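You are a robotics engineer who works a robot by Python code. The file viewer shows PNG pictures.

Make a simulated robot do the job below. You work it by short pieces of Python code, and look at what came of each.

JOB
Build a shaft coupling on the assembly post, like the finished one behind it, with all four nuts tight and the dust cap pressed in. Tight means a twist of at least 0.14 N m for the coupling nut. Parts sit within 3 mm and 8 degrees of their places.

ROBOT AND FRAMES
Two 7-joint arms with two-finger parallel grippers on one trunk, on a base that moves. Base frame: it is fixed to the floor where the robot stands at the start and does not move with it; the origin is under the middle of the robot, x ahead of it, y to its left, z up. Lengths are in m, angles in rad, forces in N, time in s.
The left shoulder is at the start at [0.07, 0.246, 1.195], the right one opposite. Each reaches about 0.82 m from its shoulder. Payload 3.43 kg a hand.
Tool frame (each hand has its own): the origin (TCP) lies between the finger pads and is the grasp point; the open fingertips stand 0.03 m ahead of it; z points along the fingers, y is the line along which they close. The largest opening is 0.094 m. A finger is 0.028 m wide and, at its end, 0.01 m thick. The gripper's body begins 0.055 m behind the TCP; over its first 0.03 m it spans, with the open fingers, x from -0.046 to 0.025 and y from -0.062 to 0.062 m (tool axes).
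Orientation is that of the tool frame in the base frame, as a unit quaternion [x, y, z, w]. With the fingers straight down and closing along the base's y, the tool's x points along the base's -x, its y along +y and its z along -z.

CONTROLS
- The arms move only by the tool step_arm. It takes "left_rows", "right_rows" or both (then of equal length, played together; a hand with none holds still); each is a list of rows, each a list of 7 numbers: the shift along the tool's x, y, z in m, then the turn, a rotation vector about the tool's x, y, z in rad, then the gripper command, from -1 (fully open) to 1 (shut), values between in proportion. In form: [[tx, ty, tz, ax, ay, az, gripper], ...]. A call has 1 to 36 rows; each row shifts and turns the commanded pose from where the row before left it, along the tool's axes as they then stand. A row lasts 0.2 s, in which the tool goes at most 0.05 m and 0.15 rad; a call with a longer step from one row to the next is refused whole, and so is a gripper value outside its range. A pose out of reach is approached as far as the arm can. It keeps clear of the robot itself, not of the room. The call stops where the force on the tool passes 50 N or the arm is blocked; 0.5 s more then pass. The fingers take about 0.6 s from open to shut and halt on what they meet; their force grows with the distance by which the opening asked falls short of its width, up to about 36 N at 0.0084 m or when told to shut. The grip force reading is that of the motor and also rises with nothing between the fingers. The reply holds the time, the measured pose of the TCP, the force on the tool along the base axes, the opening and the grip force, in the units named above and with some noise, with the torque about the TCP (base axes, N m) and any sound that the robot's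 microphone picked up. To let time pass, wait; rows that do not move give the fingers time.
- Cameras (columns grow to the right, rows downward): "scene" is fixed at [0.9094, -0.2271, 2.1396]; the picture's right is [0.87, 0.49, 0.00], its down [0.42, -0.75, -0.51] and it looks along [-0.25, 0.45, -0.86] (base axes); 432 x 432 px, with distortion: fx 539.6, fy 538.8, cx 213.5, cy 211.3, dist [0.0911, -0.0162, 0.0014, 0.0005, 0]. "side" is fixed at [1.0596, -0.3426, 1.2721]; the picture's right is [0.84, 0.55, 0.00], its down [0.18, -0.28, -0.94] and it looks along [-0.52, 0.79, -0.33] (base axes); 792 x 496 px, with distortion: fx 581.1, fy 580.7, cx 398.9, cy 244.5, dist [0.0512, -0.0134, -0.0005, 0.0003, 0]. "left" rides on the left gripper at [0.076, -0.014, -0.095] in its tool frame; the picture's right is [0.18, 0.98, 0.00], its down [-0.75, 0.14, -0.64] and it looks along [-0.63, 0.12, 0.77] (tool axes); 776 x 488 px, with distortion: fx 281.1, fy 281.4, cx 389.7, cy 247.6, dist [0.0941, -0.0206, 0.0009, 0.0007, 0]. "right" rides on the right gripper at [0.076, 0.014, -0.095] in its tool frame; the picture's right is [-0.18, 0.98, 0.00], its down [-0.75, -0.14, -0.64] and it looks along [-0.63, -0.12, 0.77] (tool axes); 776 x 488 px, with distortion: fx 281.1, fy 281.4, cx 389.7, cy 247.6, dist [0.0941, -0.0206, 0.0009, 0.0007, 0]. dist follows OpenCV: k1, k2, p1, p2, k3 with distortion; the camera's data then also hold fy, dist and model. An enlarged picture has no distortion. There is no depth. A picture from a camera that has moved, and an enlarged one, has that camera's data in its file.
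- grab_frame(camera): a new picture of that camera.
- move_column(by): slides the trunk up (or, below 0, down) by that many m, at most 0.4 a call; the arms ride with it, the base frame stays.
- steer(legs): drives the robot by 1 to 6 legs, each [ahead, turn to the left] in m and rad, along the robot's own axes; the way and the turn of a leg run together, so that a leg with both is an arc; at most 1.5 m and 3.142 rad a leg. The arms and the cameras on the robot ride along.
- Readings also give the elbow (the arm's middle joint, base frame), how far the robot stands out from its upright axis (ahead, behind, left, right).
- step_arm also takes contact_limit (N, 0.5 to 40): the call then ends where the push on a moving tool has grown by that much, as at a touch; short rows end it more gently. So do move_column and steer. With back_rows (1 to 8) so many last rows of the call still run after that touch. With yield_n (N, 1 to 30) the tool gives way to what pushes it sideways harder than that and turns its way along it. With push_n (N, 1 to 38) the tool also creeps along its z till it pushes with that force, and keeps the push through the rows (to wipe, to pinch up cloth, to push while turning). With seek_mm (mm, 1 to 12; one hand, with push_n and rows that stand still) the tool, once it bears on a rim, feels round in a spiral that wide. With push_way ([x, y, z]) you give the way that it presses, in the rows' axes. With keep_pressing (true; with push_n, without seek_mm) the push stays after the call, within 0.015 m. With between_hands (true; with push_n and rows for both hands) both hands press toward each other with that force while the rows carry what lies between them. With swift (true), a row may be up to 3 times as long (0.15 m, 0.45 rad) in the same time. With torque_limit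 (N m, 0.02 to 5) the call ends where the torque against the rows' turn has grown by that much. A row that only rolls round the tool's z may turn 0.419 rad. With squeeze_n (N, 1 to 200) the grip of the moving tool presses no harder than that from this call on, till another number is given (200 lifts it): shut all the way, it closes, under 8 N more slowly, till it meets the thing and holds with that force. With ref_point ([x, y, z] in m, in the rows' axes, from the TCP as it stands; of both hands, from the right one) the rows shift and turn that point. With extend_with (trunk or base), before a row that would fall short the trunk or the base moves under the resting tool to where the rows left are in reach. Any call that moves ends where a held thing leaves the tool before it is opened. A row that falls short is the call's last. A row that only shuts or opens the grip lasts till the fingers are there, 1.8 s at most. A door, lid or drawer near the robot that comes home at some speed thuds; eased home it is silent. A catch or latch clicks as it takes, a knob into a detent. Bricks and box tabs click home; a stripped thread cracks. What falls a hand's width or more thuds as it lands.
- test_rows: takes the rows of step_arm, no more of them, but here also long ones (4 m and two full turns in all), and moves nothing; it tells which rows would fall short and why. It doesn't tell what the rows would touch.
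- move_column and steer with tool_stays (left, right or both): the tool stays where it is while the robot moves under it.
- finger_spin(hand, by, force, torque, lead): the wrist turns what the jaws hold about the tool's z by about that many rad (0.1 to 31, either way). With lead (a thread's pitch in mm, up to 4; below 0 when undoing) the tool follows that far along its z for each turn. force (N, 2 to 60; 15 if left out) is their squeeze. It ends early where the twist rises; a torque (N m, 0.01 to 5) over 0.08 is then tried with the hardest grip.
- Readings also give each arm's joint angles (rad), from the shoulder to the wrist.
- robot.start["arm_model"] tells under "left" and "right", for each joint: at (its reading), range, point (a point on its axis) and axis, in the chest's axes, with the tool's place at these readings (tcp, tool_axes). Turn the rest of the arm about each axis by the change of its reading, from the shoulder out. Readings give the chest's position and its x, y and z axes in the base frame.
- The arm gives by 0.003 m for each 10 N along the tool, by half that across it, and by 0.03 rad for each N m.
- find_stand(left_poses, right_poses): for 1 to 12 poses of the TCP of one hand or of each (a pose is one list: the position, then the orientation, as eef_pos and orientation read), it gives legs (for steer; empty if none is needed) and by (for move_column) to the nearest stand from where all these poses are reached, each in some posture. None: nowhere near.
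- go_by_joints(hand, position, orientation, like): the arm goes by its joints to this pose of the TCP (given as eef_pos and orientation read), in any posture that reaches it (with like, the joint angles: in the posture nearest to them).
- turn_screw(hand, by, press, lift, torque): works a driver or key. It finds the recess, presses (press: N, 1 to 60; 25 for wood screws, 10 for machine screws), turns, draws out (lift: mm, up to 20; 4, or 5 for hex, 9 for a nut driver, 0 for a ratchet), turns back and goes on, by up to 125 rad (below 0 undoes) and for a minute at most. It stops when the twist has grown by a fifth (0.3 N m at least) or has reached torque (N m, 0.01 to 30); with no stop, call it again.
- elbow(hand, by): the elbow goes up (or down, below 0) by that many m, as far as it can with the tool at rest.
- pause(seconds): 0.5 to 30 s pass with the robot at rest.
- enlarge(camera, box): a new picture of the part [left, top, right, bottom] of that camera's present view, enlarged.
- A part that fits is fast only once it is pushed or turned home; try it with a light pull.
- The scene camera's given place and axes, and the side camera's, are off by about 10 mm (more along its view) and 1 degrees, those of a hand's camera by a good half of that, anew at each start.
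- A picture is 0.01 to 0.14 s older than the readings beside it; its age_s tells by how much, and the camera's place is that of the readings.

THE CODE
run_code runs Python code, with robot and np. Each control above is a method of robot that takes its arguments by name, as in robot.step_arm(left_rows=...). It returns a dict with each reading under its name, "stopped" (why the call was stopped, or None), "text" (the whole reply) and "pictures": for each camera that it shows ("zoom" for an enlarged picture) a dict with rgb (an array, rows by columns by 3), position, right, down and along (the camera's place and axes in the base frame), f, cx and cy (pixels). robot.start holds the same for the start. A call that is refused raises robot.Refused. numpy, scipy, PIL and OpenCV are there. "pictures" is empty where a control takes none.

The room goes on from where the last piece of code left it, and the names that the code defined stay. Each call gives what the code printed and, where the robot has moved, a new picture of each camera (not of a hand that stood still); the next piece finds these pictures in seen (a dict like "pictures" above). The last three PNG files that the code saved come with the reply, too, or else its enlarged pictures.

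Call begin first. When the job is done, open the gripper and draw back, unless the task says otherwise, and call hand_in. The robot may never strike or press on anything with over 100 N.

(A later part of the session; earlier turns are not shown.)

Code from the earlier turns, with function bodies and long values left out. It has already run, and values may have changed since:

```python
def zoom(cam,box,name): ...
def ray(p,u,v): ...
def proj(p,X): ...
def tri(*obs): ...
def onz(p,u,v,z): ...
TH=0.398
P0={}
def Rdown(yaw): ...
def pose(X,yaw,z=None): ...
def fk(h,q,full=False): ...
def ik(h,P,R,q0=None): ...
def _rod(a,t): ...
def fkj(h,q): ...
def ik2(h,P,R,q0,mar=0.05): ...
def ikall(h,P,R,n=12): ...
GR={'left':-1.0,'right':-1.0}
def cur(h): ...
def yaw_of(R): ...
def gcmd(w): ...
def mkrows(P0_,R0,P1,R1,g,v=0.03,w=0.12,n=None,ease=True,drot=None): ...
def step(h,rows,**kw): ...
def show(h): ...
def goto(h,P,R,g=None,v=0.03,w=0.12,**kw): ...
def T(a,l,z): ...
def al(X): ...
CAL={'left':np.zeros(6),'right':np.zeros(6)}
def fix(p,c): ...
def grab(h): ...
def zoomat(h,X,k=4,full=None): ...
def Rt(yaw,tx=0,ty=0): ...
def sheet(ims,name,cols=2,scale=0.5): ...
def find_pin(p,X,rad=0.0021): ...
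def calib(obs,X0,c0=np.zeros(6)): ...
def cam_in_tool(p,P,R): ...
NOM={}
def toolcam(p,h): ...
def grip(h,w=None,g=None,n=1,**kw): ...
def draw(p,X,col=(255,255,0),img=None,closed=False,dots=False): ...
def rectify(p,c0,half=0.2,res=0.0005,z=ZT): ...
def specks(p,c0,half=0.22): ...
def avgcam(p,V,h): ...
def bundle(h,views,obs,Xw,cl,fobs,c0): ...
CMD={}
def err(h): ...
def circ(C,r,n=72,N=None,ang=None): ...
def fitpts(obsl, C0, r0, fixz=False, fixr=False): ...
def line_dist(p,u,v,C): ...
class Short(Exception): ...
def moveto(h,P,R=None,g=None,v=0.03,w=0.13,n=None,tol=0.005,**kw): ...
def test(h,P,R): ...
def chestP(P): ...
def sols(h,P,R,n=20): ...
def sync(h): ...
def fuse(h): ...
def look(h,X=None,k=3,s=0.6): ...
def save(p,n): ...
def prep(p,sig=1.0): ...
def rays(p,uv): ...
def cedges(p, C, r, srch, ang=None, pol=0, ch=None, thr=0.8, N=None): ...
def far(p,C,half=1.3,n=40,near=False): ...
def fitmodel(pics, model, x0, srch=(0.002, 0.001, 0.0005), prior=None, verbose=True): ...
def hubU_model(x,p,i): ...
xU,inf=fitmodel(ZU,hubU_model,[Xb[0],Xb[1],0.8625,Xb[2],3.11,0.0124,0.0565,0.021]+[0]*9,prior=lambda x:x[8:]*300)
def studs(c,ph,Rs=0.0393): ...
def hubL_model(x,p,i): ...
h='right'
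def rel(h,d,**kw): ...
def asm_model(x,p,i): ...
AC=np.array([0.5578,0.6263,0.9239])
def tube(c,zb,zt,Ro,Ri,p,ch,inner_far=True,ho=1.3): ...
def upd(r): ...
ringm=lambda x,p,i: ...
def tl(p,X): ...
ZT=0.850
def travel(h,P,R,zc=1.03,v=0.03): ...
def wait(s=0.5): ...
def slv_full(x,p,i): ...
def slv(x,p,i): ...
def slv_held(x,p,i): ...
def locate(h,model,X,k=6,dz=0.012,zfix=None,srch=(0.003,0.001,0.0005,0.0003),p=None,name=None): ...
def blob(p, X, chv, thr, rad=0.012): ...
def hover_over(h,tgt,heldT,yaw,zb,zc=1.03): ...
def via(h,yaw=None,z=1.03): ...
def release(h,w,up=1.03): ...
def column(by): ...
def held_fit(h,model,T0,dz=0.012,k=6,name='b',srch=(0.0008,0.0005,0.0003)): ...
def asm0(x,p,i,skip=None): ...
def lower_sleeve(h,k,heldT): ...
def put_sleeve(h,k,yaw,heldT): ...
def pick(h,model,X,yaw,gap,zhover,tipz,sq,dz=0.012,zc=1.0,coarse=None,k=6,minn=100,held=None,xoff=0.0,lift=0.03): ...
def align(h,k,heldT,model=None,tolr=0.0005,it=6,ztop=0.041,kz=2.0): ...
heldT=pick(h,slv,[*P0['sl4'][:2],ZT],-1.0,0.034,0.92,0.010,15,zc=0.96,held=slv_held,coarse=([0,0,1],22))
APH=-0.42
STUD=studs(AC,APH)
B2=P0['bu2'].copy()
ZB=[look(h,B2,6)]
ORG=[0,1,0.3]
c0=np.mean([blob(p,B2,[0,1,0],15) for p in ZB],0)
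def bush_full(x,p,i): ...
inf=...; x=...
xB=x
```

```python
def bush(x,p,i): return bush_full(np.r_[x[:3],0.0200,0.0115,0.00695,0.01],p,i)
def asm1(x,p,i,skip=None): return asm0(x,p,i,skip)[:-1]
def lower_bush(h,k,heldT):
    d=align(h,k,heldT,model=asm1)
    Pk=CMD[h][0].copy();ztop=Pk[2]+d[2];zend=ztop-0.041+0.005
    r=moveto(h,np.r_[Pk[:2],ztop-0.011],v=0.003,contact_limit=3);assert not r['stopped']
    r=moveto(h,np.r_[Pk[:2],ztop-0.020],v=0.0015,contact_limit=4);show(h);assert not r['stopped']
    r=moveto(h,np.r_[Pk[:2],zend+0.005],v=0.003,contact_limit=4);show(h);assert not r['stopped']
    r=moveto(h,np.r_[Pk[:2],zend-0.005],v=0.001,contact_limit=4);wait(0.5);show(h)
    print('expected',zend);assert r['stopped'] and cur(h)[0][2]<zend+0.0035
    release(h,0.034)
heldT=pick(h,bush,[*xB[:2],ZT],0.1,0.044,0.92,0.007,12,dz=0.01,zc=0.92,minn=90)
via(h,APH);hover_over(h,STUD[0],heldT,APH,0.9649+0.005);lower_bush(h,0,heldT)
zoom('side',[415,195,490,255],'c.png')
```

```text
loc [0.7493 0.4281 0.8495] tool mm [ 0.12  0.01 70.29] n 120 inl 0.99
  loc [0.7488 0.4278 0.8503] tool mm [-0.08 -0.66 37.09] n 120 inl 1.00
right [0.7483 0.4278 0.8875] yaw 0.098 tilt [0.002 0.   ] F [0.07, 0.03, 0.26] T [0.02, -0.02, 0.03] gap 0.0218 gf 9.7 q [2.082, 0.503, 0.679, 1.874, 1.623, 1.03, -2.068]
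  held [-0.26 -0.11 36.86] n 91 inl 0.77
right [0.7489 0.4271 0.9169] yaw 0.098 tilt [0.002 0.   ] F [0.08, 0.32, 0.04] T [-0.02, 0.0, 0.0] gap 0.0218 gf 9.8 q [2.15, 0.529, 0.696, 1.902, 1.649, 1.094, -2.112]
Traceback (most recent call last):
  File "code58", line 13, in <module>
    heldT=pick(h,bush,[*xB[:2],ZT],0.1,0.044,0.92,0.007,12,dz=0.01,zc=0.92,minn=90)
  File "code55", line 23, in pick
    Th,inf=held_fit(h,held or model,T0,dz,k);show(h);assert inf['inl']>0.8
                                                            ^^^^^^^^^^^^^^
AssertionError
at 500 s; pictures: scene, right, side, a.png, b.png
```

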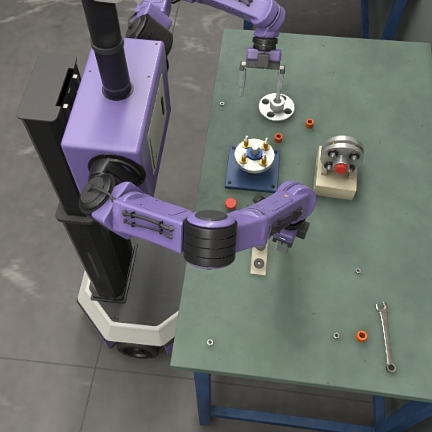

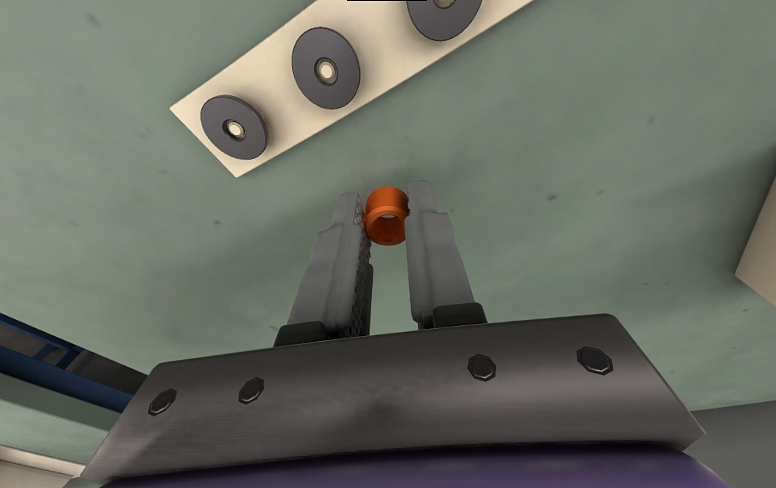

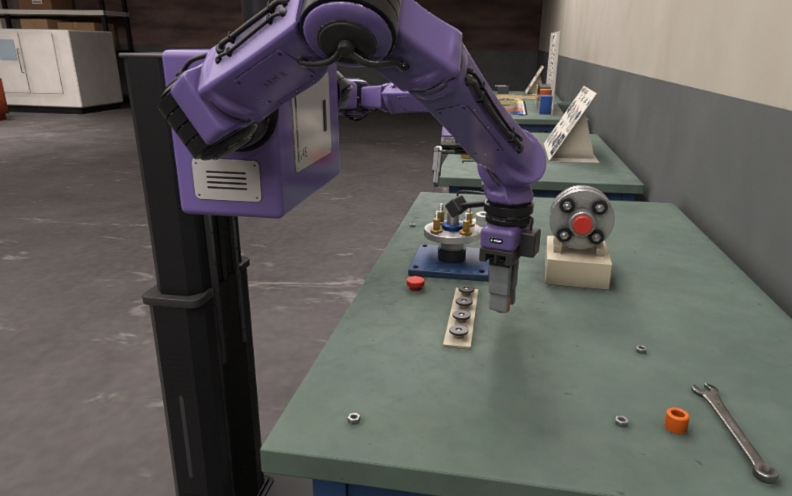

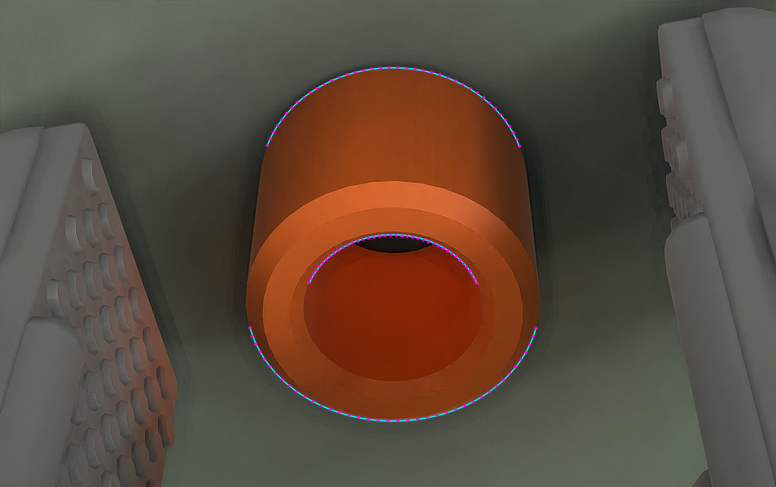

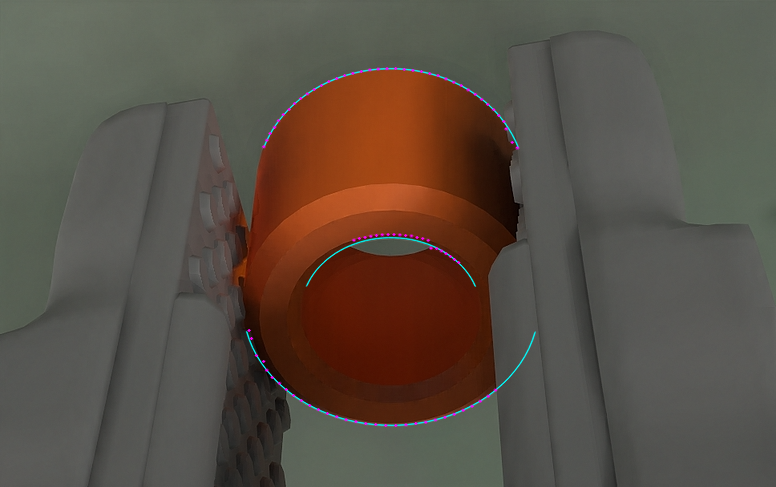

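```python
def bush_held(x,p,i): return bush(x,p,i)[:2]
heldT,inf=held_fit(h,bush_held,[-0.0003,0,0.0369],0.01)
via(h,APH);hover_over(h,STUD[0],heldT,APH,0.9649+0.005);lower_bush(h,0,heldT)
zoom('side',[415,195,490,255],'c.png')
```

```text
held [-0.29 -0.11 36.87] n 70 inl 0.94
  asm [ 0.5579  0.6258  0.9239 -0.424 ] n 224 inl 0.92 d mm [ 0.31 -0.28 -4.74]
right [0.5937 0.6101 0.9819] yaw -0.415 tilt [-0.002 -0.002] F [0.0, -0.4, -0.6] T [0.01, 0.02, -0.04] gap 0.0218 gf 9.2 q [2.187, -0.033, 1.025, 1.705, 1.883, 1.211, -1.286]
right [0.5938 0.6112 0.9721] yaw -0.415 tilt [-0.002 -0.002] F [-0.4, 1.1, -0.7] T [-0.01, -0.03, -0.01] gap 0.0218 gf 9.8 q [2.176, -0.051, 1.0, 1.702, 1.892, 1.176, -1.274]
STOP: stopped in row 10 (right hand): the force on the tool changed by as much as was asked; the commanded pose now lies on the row's line, as far along as the tool got
right [0.5929 0.6109 0.9673] yaw -0.415 tilt [-0.002 -0.002] F [-0.17, -0.28, 0.34] T [-0.01, 0.01, 0.01] gap 0.0218 gf 10.0 q [2.169, -0.052, 0.997, 1.702, 1.885, 1.169, -1.267]
expected 0.9660752281192642
at 520 s; pictures: scene, right, side, b.png, a.png, c.png
```

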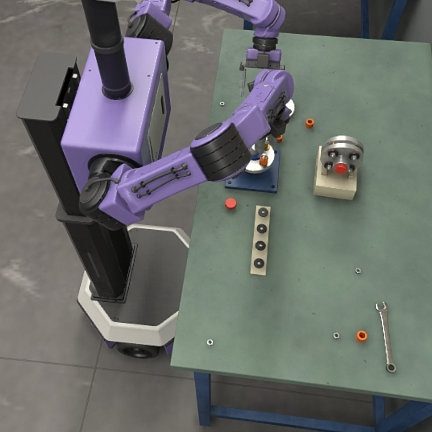

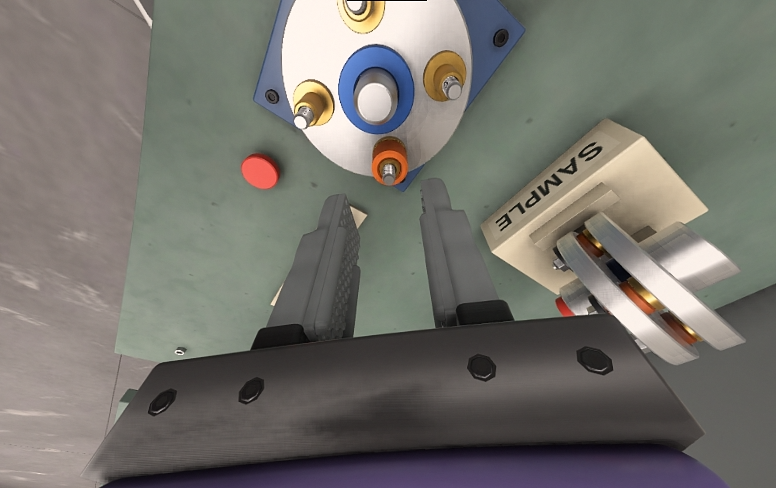

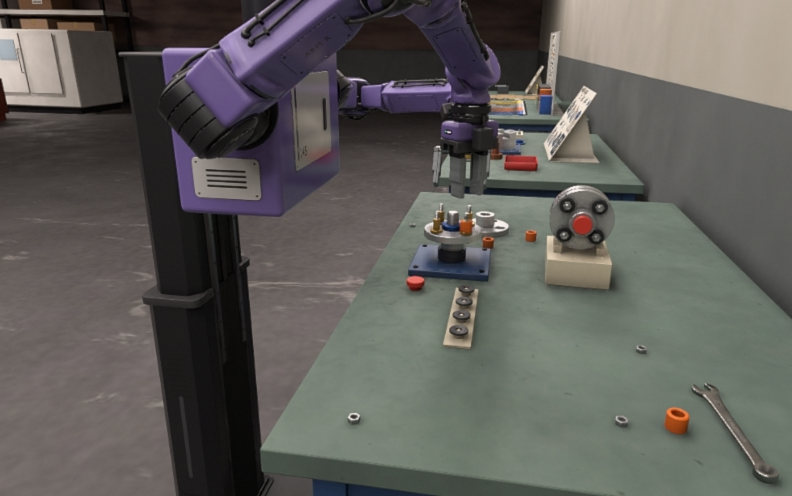

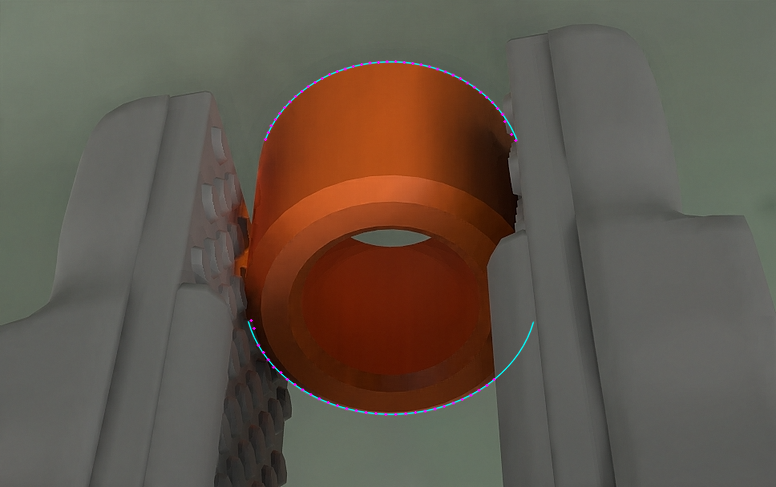

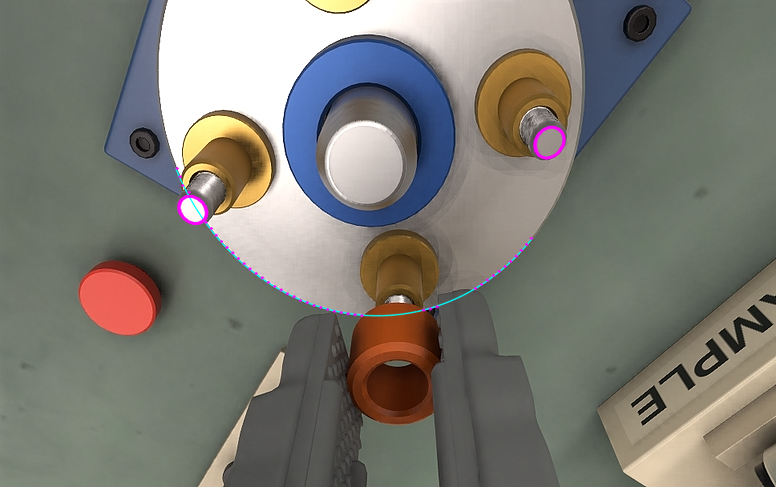

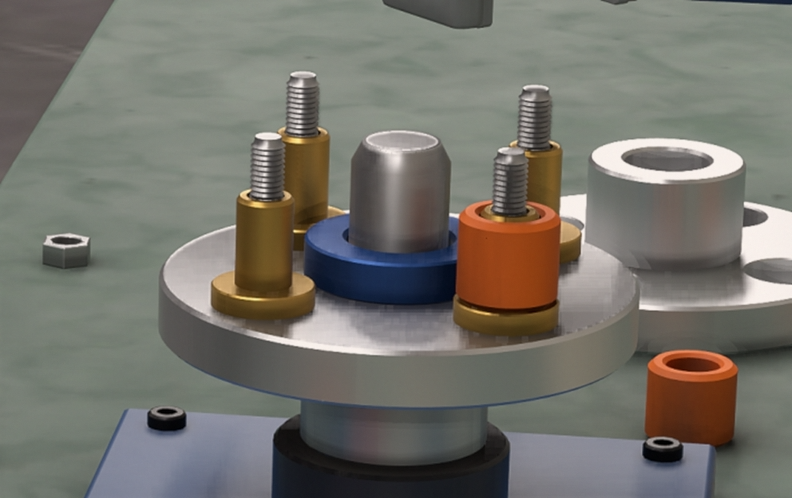

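```python
APH=-0.423;STUD=studs(AC,APH)
via(h,-0.7)
test(h,np.r_[P0['bu1'][:2],0.885],-0.7)
heldT=pick(h,bush,[*P0['bu1'][:2],ZT],-0.7,0.044,0.92,0.007,12,dz=0.01,zc=0.96,minn=90,held=bush_held,coarse=([0,1,0],15))
moveto(h,T(0.95,-0.08,0.98))
via(h,APH-np.pi/2);hover_over(h,STUD[3],heldT,APH-np.pi/2,0.9649+0.005);lower_bush(h,3,heldT)
zoom('side',[415,195,490,255],'c.png')
```

```text
every row is in reach
  loc [1.0119 0.3088 0.8497] tool mm [-0.89 -3.9  70.46] n 120 inl 1.00
  loc [1.0119 0.3089 0.8499] tool mm [ 0.86 -0.05 36.3 ] n 120 inl 1.00
right [1.0113 0.3089 0.8867] yaw -0.702 tilt [-0.002  0.001] F [-0.31, 0.23, 0.15] T [-0.05, -0.05, 0.01] gap 0.022 gf 10.2 q [1.656, 0.422, 0.716, 0.609, 1.916, 1.435, -2.445]
  held [-0.61 -0.09 37.67] n 70 inl 0.94
right [1.0128 0.3092 0.9159] yaw -0.702 tilt [-0.002  0.001] F [-0.07, -0.19, -0.22] T [0.02, 0.05, 0.02] gap 0.022 gf 9.4 q [1.731, 0.445, 0.707, 0.67, 1.895, 1.471, -2.438]
  asm [ 0.5578  0.6267  0.9237 -0.4206] n 203 inl 0.76 d mm [-0.46 -0.23 -4.86]
  asm [ 0.5584  0.6256  0.9231 -0.4318] n 198 inl 0.61 d mm [-0.45 -0.3  -5.79]
  asm [ 0.5579  0.6256  0.922  -0.4292] n 197 inl 0.55 d mm [-0.8  -0.34 -6.84]
  asm [ 0.5585  0.6259  0.9237 -0.4233] n 205 inl 0.78 d mm [ 1.33  0.28 -4.55]
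  asm [ 0.5585  0.6259  0.9235 -0.4232] n 198 inl 0.81 d mm [ 1.22  0.26 -4.77]
  asm [ 0.558   0.6261  0.9234 -0.4237] n 188 inl 0.84 d mm [-0.33  0.32 -4.81]
right [0.5414 0.5906 0.9837] yaw -1.991 tilt [ 0.003 -0.001] F [0.2, 0.7, 0.2] T [0.01, 0.02, -0.01] gap 0.022 gf 10.1 q [2.342, -0.093, 1.011, 1.866, 2.037, 1.059, 0.417]
right [0.5426 0.5912 0.9721] yaw -1.991 tilt [ 0.003 -0.001] F [0.5, -0.9, -0.1] T [0.06, 0.01, -0.01] gap 0.022 gf 9.5 q [2.323, -0.106, 0.997, 1.866, 2.025, 1.033, 0.438]
STOP: stopped in row 7 (right hand): the force on the tool changed by as much as was asked; the commanded pose now lies on the row's line, as far along as the tool got
right [0.5432 0.5912 0.9684] yaw -1.991 tilt [ 0.003 -0.001] F [0.29, 0.12, 0.37] T [-0.01, 0.0, -0.03] gap 0.022 gf 9.8 q [2.316, -0.11, 0.993, 1.864, 2.019, 1.026, 0.443]
expected 0.9662480236683457
at 567 s; pictures: scene, right, side, b.png, a.png, c.png
```

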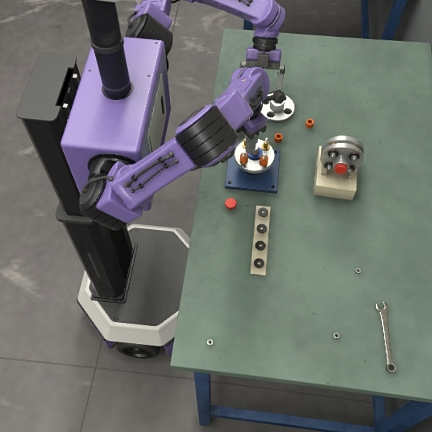

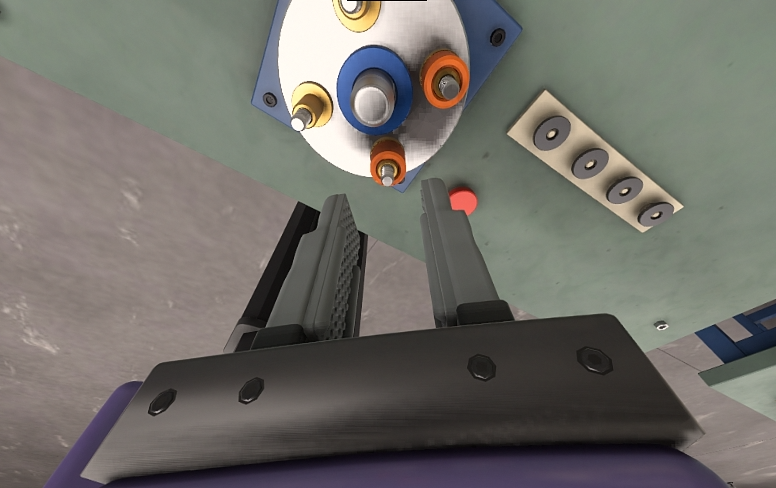

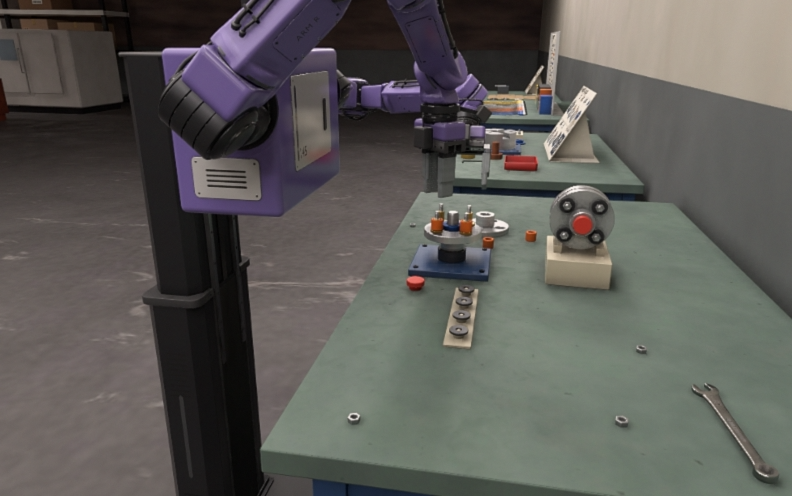

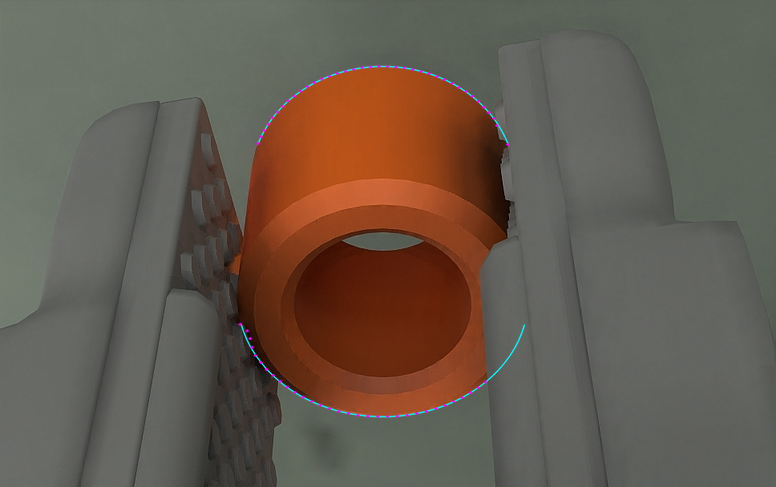

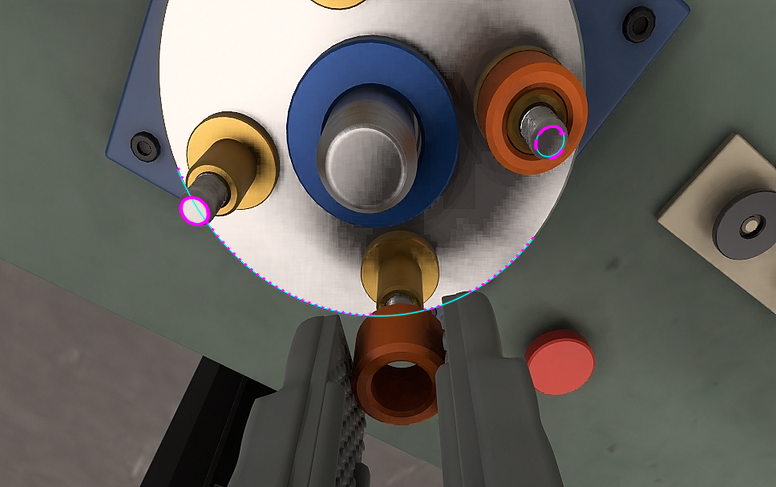

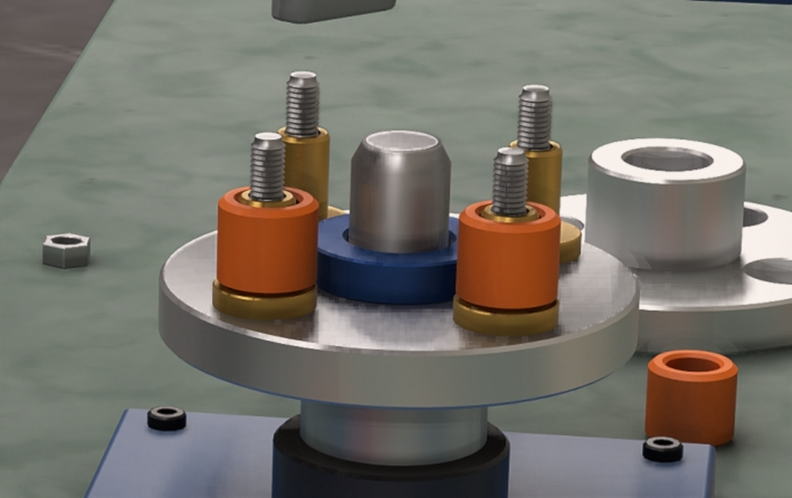

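```python
via('right',-0.8);moveto('right',T(0.86,-0.02,1.04),-0.8)
Nl=np.array([NOM['left'][k] for k in ['right','down','along']]).T
CAL['left'][:3]+=Nl.T@np.array([0,0,-0.0009])
def align(h,k,heldT,model=None,tolr=0.0005,it=5,ztop=0.041,kz=2.0):
    model=model or asm0
    for i in range(it):
        pz=look(h,0.5*(AC+STUD[k])+[0,0,0.025],kz,s=0.8)
        best=None
        for sr in [(0.0015,0.0005,0.0003),(0.0007,0.0004,0.0003)]:
            xa,inf=fitmodel([pz],lambda x,p,i:model(x,p,i,k),[*AC,APH],srch=sr,verbose=False,prior=lambda x:[(x[2]-AC[2])*500])
            if best is None or inf['n']*inf['inl']>best[1]['n']*best[1]['inl']:best=(xa,inf)
        xa,inf=best
        Xh=pz['tcp']+pz['Rtool'].apply(heldT);d=studs(xa[:3],xa[3])[k]+[0,0,ztop]-Xh
        print('  asm',xa,'n',inf['n'],'inl %.2f'%inf['inl'],'d mm',(d*1000).round(2));save(inf['ims'][0],'a')
        assert inf['n']>120 and inf['inl']>0.55 and np.hypot(*d[:2])<0.004
        if np.hypot(*d[:2])<tolr or i==it-1:break
        rel(h,np.r_[d[:2]*0.9,0.01],n=2);rel(h,[0,0,-0.01],v=0.004)
    return d
h='left'
moveto(h,T(0.80,0.55,1.03),TH-0.6)
heldT=pick(h,bush,[*P0['bu3'][:2],ZT],TH-1.57,0.044,0.92,0.007,12,dz=0.01,zc=1.03,minn=90,held=bush_held,coarse=([0,1,0],15))
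```

```text
loc [0.5746 0.7604 0.8497] tool mm [ 0.9   1.92 71.49] n 120 inl 1.00
  loc [0.5744 0.7602 0.8497] tool mm [-0.34 -0.23 36.71] n 120 inl 1.00
left [0.5759 0.7624 0.8858] yaw -1.172 tilt [-0.004  0.001] F [-0.38, 0.03, -0.26] T [0.05, -0.03, 0.0] gap 0.0222 gf 10.0 q [1.854, 0.949, 0.946, 2.033, -1.211, -1.36, -0.15]
  held [-0.27 -0.01 37.28] n 74 inl 1.00
left [0.5745 0.7609 0.9162] yaw -1.172 tilt [-0.004  0.001] F [-0.05, -0.5, -0.29] T [-0.01, -0.01, -0.04] gap 0.0222 gf 10.0 q [1.932, 0.967, 0.951, 2.059, -1.127, -1.421, -0.143]
at 591 s; pictures: scene, right, left, side, a.png, b.png
```

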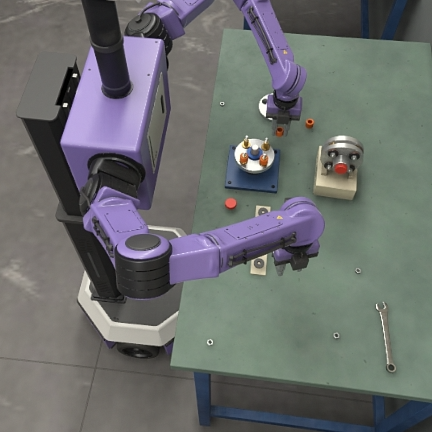

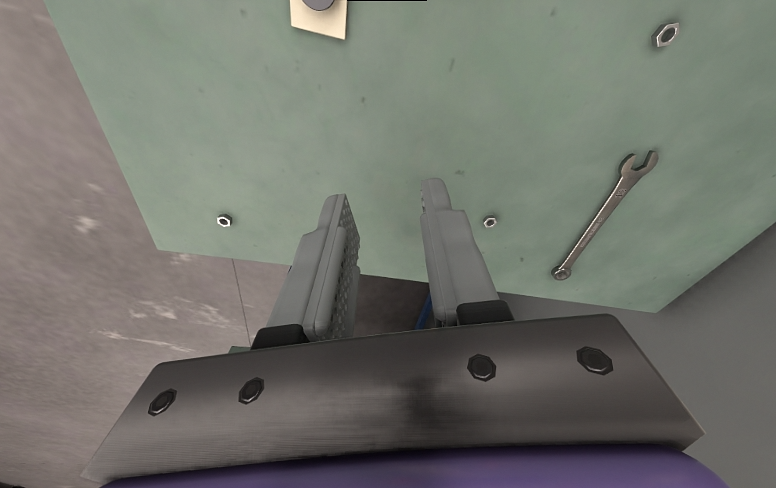

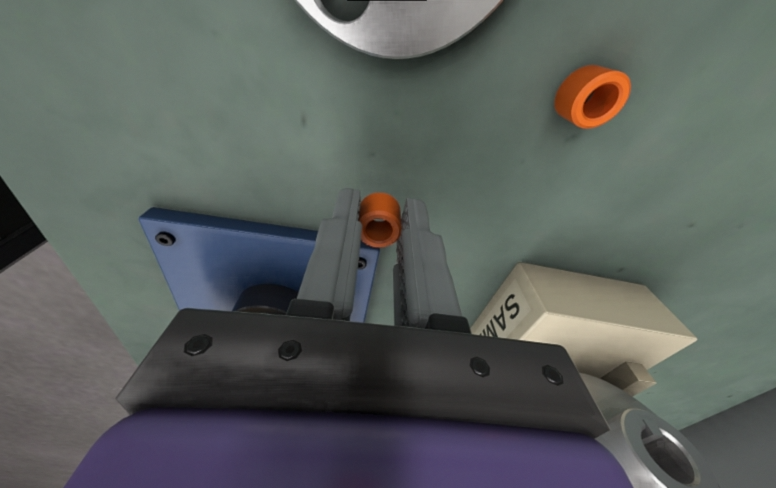

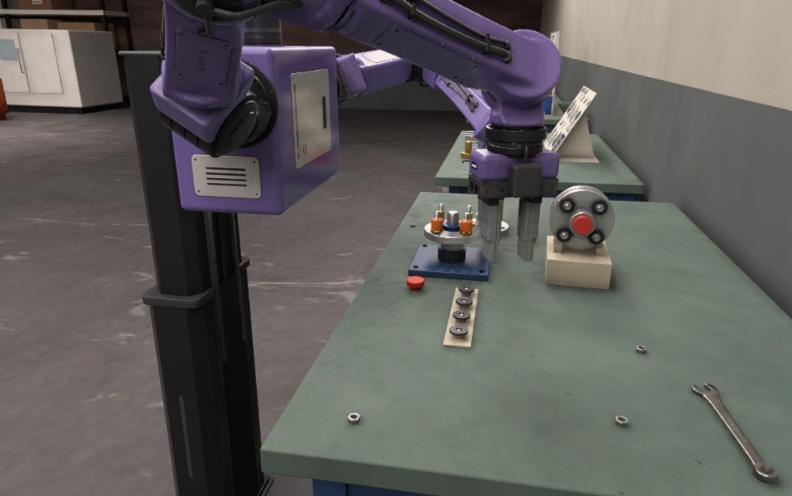

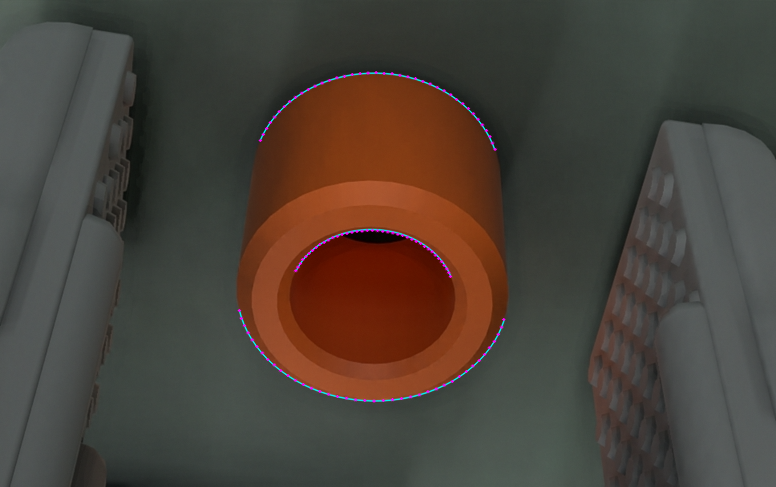

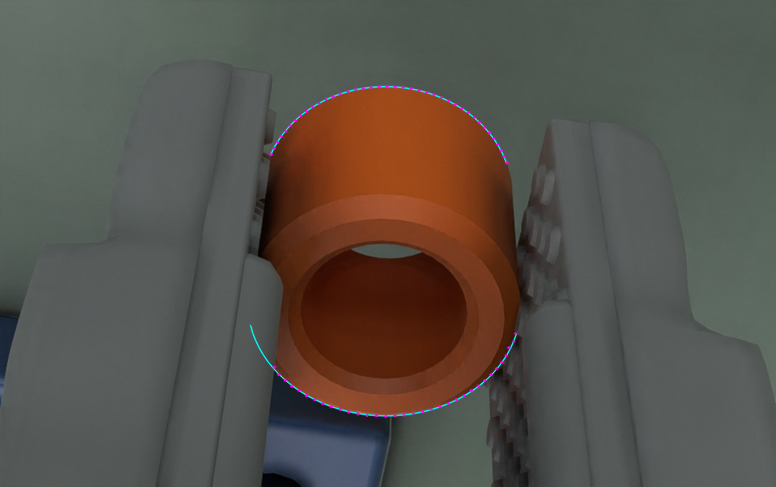

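```python
hover_over(h,STUD[1],heldT,APH+np.pi/2,0.9649+0.005);lower_bush(h,1,heldT)
moveto(h,T(0.82,0.50,1.03),0.0)
heldT=pick(h,bush,[*P0['bu4'][:2],ZT],TH-1.57,0.044,0.92,0.007,12,dz=0.01,zc=1.03,minn=90,held=bush_held,coarse=([0,1,0],15))
moveto(h,np.r_[CMD[h][0][:2],1.04]);moveto(h,T(0.78,0.46,1.04),-2.2)
test(h,np.r_[STUD[2][:2],1.03],APH-np.pi)
zoom('side',[415,195,490,255],'c.png')
```

```text
asm [ 0.5588  0.6257  0.9233 -0.4206] n 223 inl 0.68 d mm [ 0.52 -0.17 -6.14]
  asm [ 0.5589  0.6258  0.923  -0.4207] n 227 inl 0.68 d mm [ 0.54  0.35 -6.64]
  asm [ 0.5586  0.6256  0.9228 -0.4206] n 228 inl 0.67 d mm [ 0.2  -0.43 -5.96]
left [0.5753 0.6618 0.9818] yaw 1.150 tilt [-0.003  0.001] F [-0.1, -0.5, 0.4] T [-0.02, 0.0, 0.0] gap 0.0222 gf 10.1 q [2.459, 0.478, 0.656, 2.164, -0.73, -1.059, 2.154]
left [0.5746 0.6624 0.9701] yaw 1.150 tilt [-0.003 -0.002] F [-0.6, -0.4, -0.3] T [0.02, 0.01, 0.01] gap 0.0222 gf 10.5 q [2.438, 0.463, 0.644, 2.162, -0.759, -1.026, 2.154]
STOP: stopped in row 9 (left hand): the force on the tool changed by as much as was asked; the commanded pose now lies on the row's line, as far along as the tool got
left [0.5747 0.6613 0.9678] yaw 1.150 tilt [-0.003  0.001] F [-0.09, 0.36, 0.7] T [0.02, -0.02, -0.03] gap 0.0222 gf 9.8 q [2.433, 0.457, 0.639, 2.162, -0.768, -1.012, 2.155]
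expected 0.9654213893590802
  loc [0.6337 0.8576 0.8495] tool mm [-0.29  1.31 71.31] n 120 inl 0.99
  loc [0.6331 0.8574 0.8494] tool mm [ 0.55 -0.63 36.22] n 120 inl 0.99
left [0.6332 0.8574 0.8876] yaw -1.172 tilt [ 0.006 -0.002] F [-0.26, 0.06, -0.56] T [0.03, -0.01, 0.01] gap 0.0221 gf 10.0 q [1.838, 0.89, 0.944, 1.651, -1.044, -1.347, -0.517]
  held [ 0.46 -0.03 36.83] n 73 inl 0.99
left [0.633  0.8573 0.9157] yaw -1.172 tilt [ 0.006 -0.002] F [-0.12, -0.37, -0.17] T [0.02, -0.03, 0.0] gap 0.0221 gf 10.1 q [1.908, 0.904, 0.941, 1.674, -0.986, -1.41, -0.501]
every row is in reach
at 640 s; pictures: scene, left, side, a.png, b.png, c.png
```

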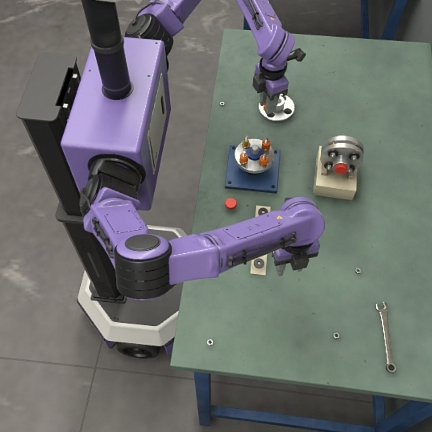

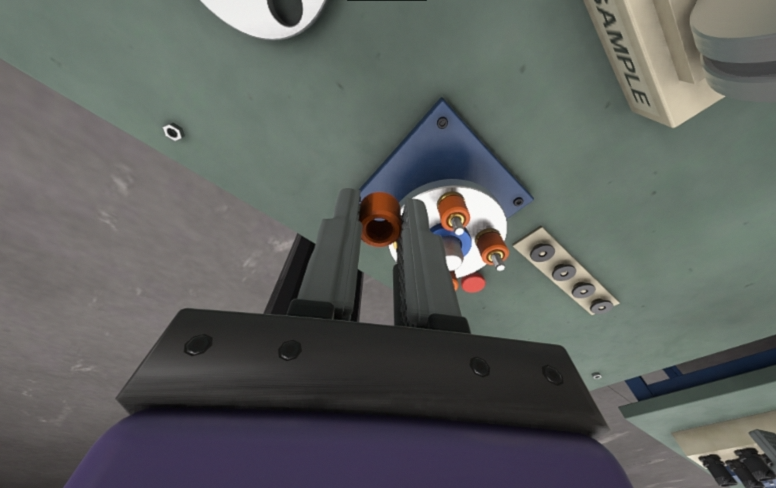

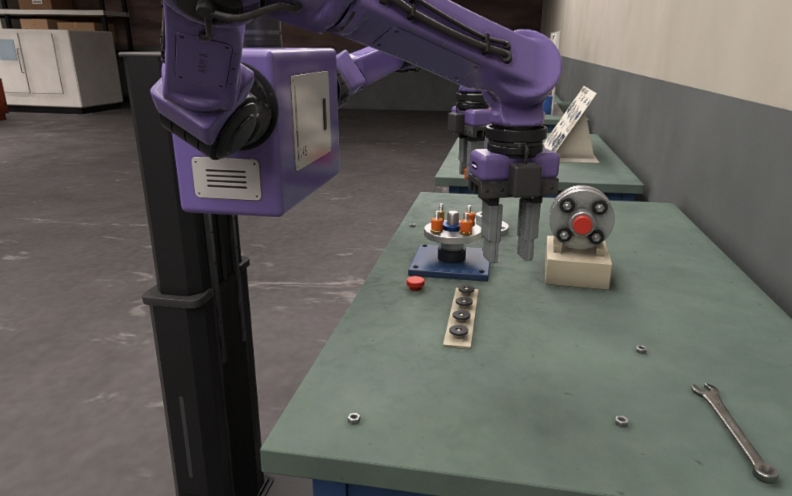

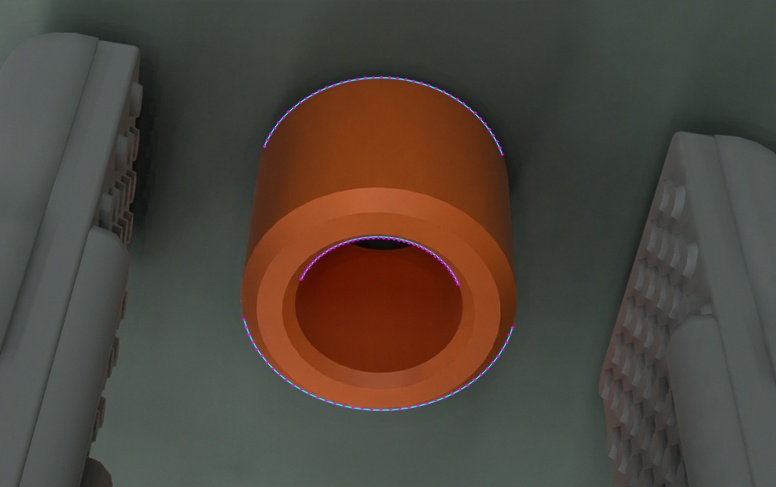

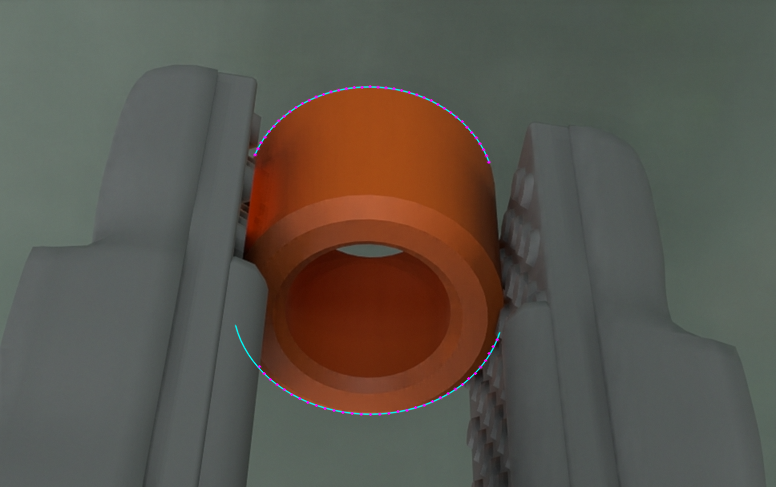

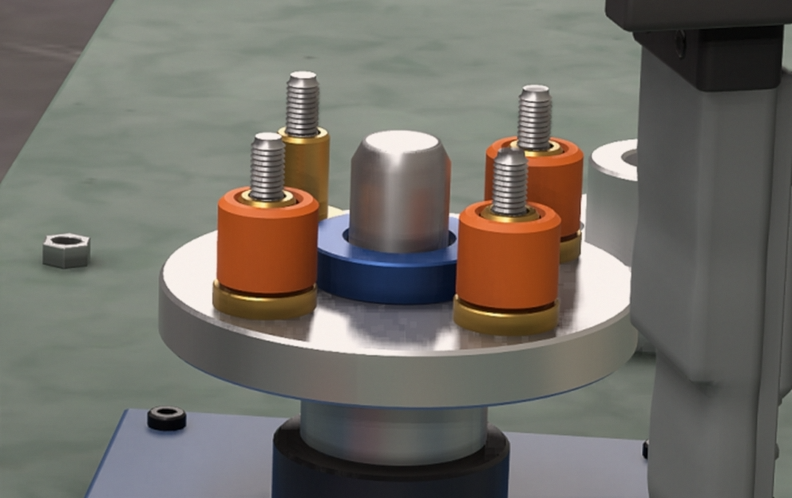

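```python
hover_over(h,STUD[2],heldT,APH-np.pi,0.9649+0.005);lower_bush(h,2,heldT)
moveto(h,np.r_[AC[:2],1.03],-2.0);moveto(h,np.r_[AC[:2],1.02],-0.42)
pz=look(h,AC+[0,0,0.02],2.3)
xa,inf=fitmodel([pz],lambda x,p,i:asm0(x,p,i),[*AC,APH],srch=(0.001,0.0005,0.0003));print(xa);save(inf['ims'][0],'a')
APH=xa[3];STUD=studs(AC,APH)
moveto(h,np.r_[AC[:2],1.04])
grip(h,0.066)
yU=-0.031+np.pi/4-np.pi/2
travel(h,np.r_[xU[:2],0.94],yU,zc=1.04)
def hubU(x,p,i): return hubU_model(np.r_[x[:2],x[2]+0.012,x[2]+0.0395,x[3],0.0123,0.0561,0.0212],p,i)
x,p,inf=locate(h,hubU,[*xU[:2],0.849,3.1108],k=2.0,dz=0.015,name='b')
zoom('side',[415,195,490,255],'c.png')
```

```text
asm [ 0.5579  0.6262  0.9229 -0.4224] n 232 inl 0.71 d mm [ 0.64  0.44 -5.04]
  asm [ 0.5587  0.6254  0.9233 -0.4227] n 233 inl 0.67 d mm [ 0.62 -0.31 -5.15]
  asm [ 0.5579  0.6253  0.9233 -0.4241] n 230 inl 0.67 d mm [-0.2 -0.4 -5.6]
left [0.5225 0.6414 0.9822] yaw 2.719 tilt [-0.002 -0.002] F [0.6, 0.7, -0.5] T [0.01, 0.0, -0.01] gap 0.0221 gf 10.2 q [1.813, 0.899, 1.316, 2.361, -0.986, -1.707, -2.005]
left [0.5229 0.6417 0.97  ] yaw 2.719 tilt [-0.002 -0.002] F [-0.2, -0.3, -0.6] T [0.01, -0.04, -0.01] gap 0.0221 gf 9.2 q [1.791, 0.899, 1.3, 2.36, -1.028, -1.686, -2.012]
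STOP: stopped in row 7 (left hand): the force on the tool changed by as much as was asked; the commanded pose now lies on the row's line, as far along as the tool got
left [0.5227 0.6435 0.9678] yaw 2.719 tilt [-0.002 -0.002] F [-0.11, -0.25, 0.68] T [0.0, -0.01, -0.01] gap 0.0221 gf 10.2 q [1.78, 0.899, 1.309, 2.358, -1.03, -1.695, -2.009]
expected 0.9649062132306754
fit {'n': 395, 'med': 0.08672732451795676, 'inl': 0.8075949367088607}
[ 0.5583  0.6267  0.923  -0.4236]
Traceback (most recent call last):
  File "code63", line 12, in <module>
    x,p,inf=locate(h,hubU,[*xU[:2],0.849,3.1108],k=2.0,dz=0.015,name='b')
            ~~~~~~^^^^^^^^^^^^^^^^^^^^^^^^^^^^^^^^^^^^^^^^^^^^^^^^^^^^^^^
  File "code47", line 6, in locate
    if p is None:p=look(h,np.array(X)+[0,0,dz],k)
                          ~~~~~~~~~~~^~~~~~~~~
ValueError: operands could not be broadcast together with shapes (4,) (3,)
at 677 s; pictures: scene, left, side, a.png
```

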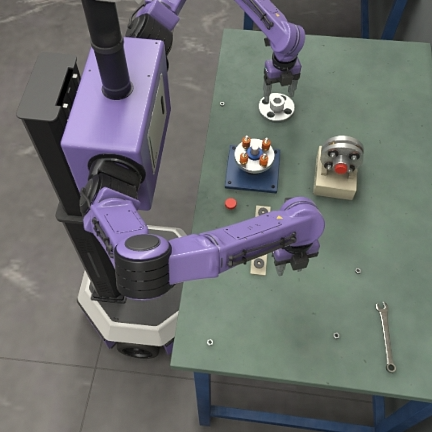

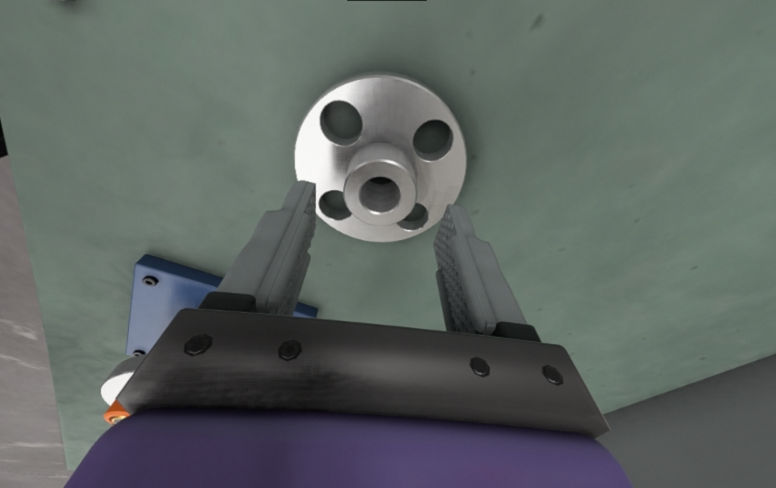

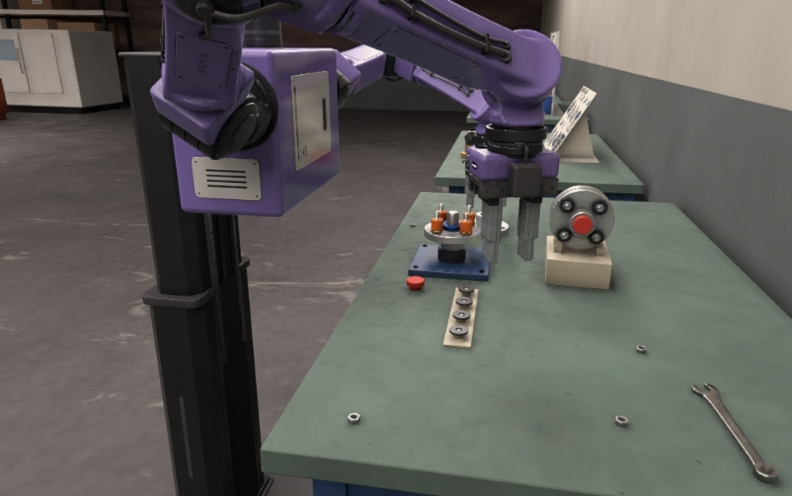

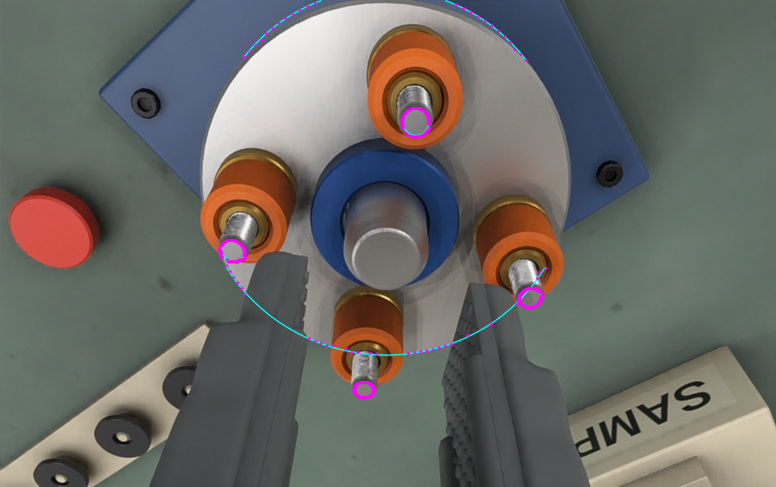

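```python
def locate(h,model,X,k=6,dz=0.012,zfix=None,srch=(0.003,0.001,0.0005,0.0003),p=None,name=None):
    if p is None:p=look(h,np.array(X)[:3]+[0,0,dz],k)
    pr=None if zfix is None else (lambda x:(x[2]-zfix)*500)
    x,inf=fitmodel([p],model,X,srch=srch,prior=pr,verbose=False)
    if name:save(inf['ims'][0],name)
    print('  loc',x,'tool mm',(tl(p,x[:3])*1000).round(2),'n',inf['n'],'inl %.2f'%inf['inl'])
    return x,p,inf
x,p,inf=locate(h,hubU,[*xU[:2],0.8495,3.1108],k=2.0,dz=0.015,name='b',srch=(0.0015,0.0005,0.0003))
assert inf['inl']>0.65
Pk=CMD[h][0]+(x[:3]-p['tcp'])+[0,0,0.0503]
moveto(h,np.r_[Pk[:2],0.94],n=2);r=moveto(h,Pk,v=0.005,contact_limit=3);assert not r['stopped']
x,p,inf=locate(h,hubU,x,k=2.0,dz=0.015,name='a',srch=(0.001,0.0005,0.0003));show(h)
```

```text
loc [0.5155 0.8684 0.8502 3.1089] tool mm [ 0.79 -0.35 89.83] n 384 inl 0.75
  loc [0.5156 0.8683 0.8499 3.1102] tool mm [ 0.34 -0.18 49.86] n 327 inl 0.78
left [0.516  0.8684 0.8995] yaw -0.816 tilt [-0.005  0.004] F [0.18, -0.32, 0.22] T [-0.03, -0.01, 0.01] gap 0.0661 gf 0.2 q [2.306, 1.211, 0.485, 2.051, -1.154, -1.332, -0.145]
at 682 s; pictures: scene, left, side, b.png, a.png
```

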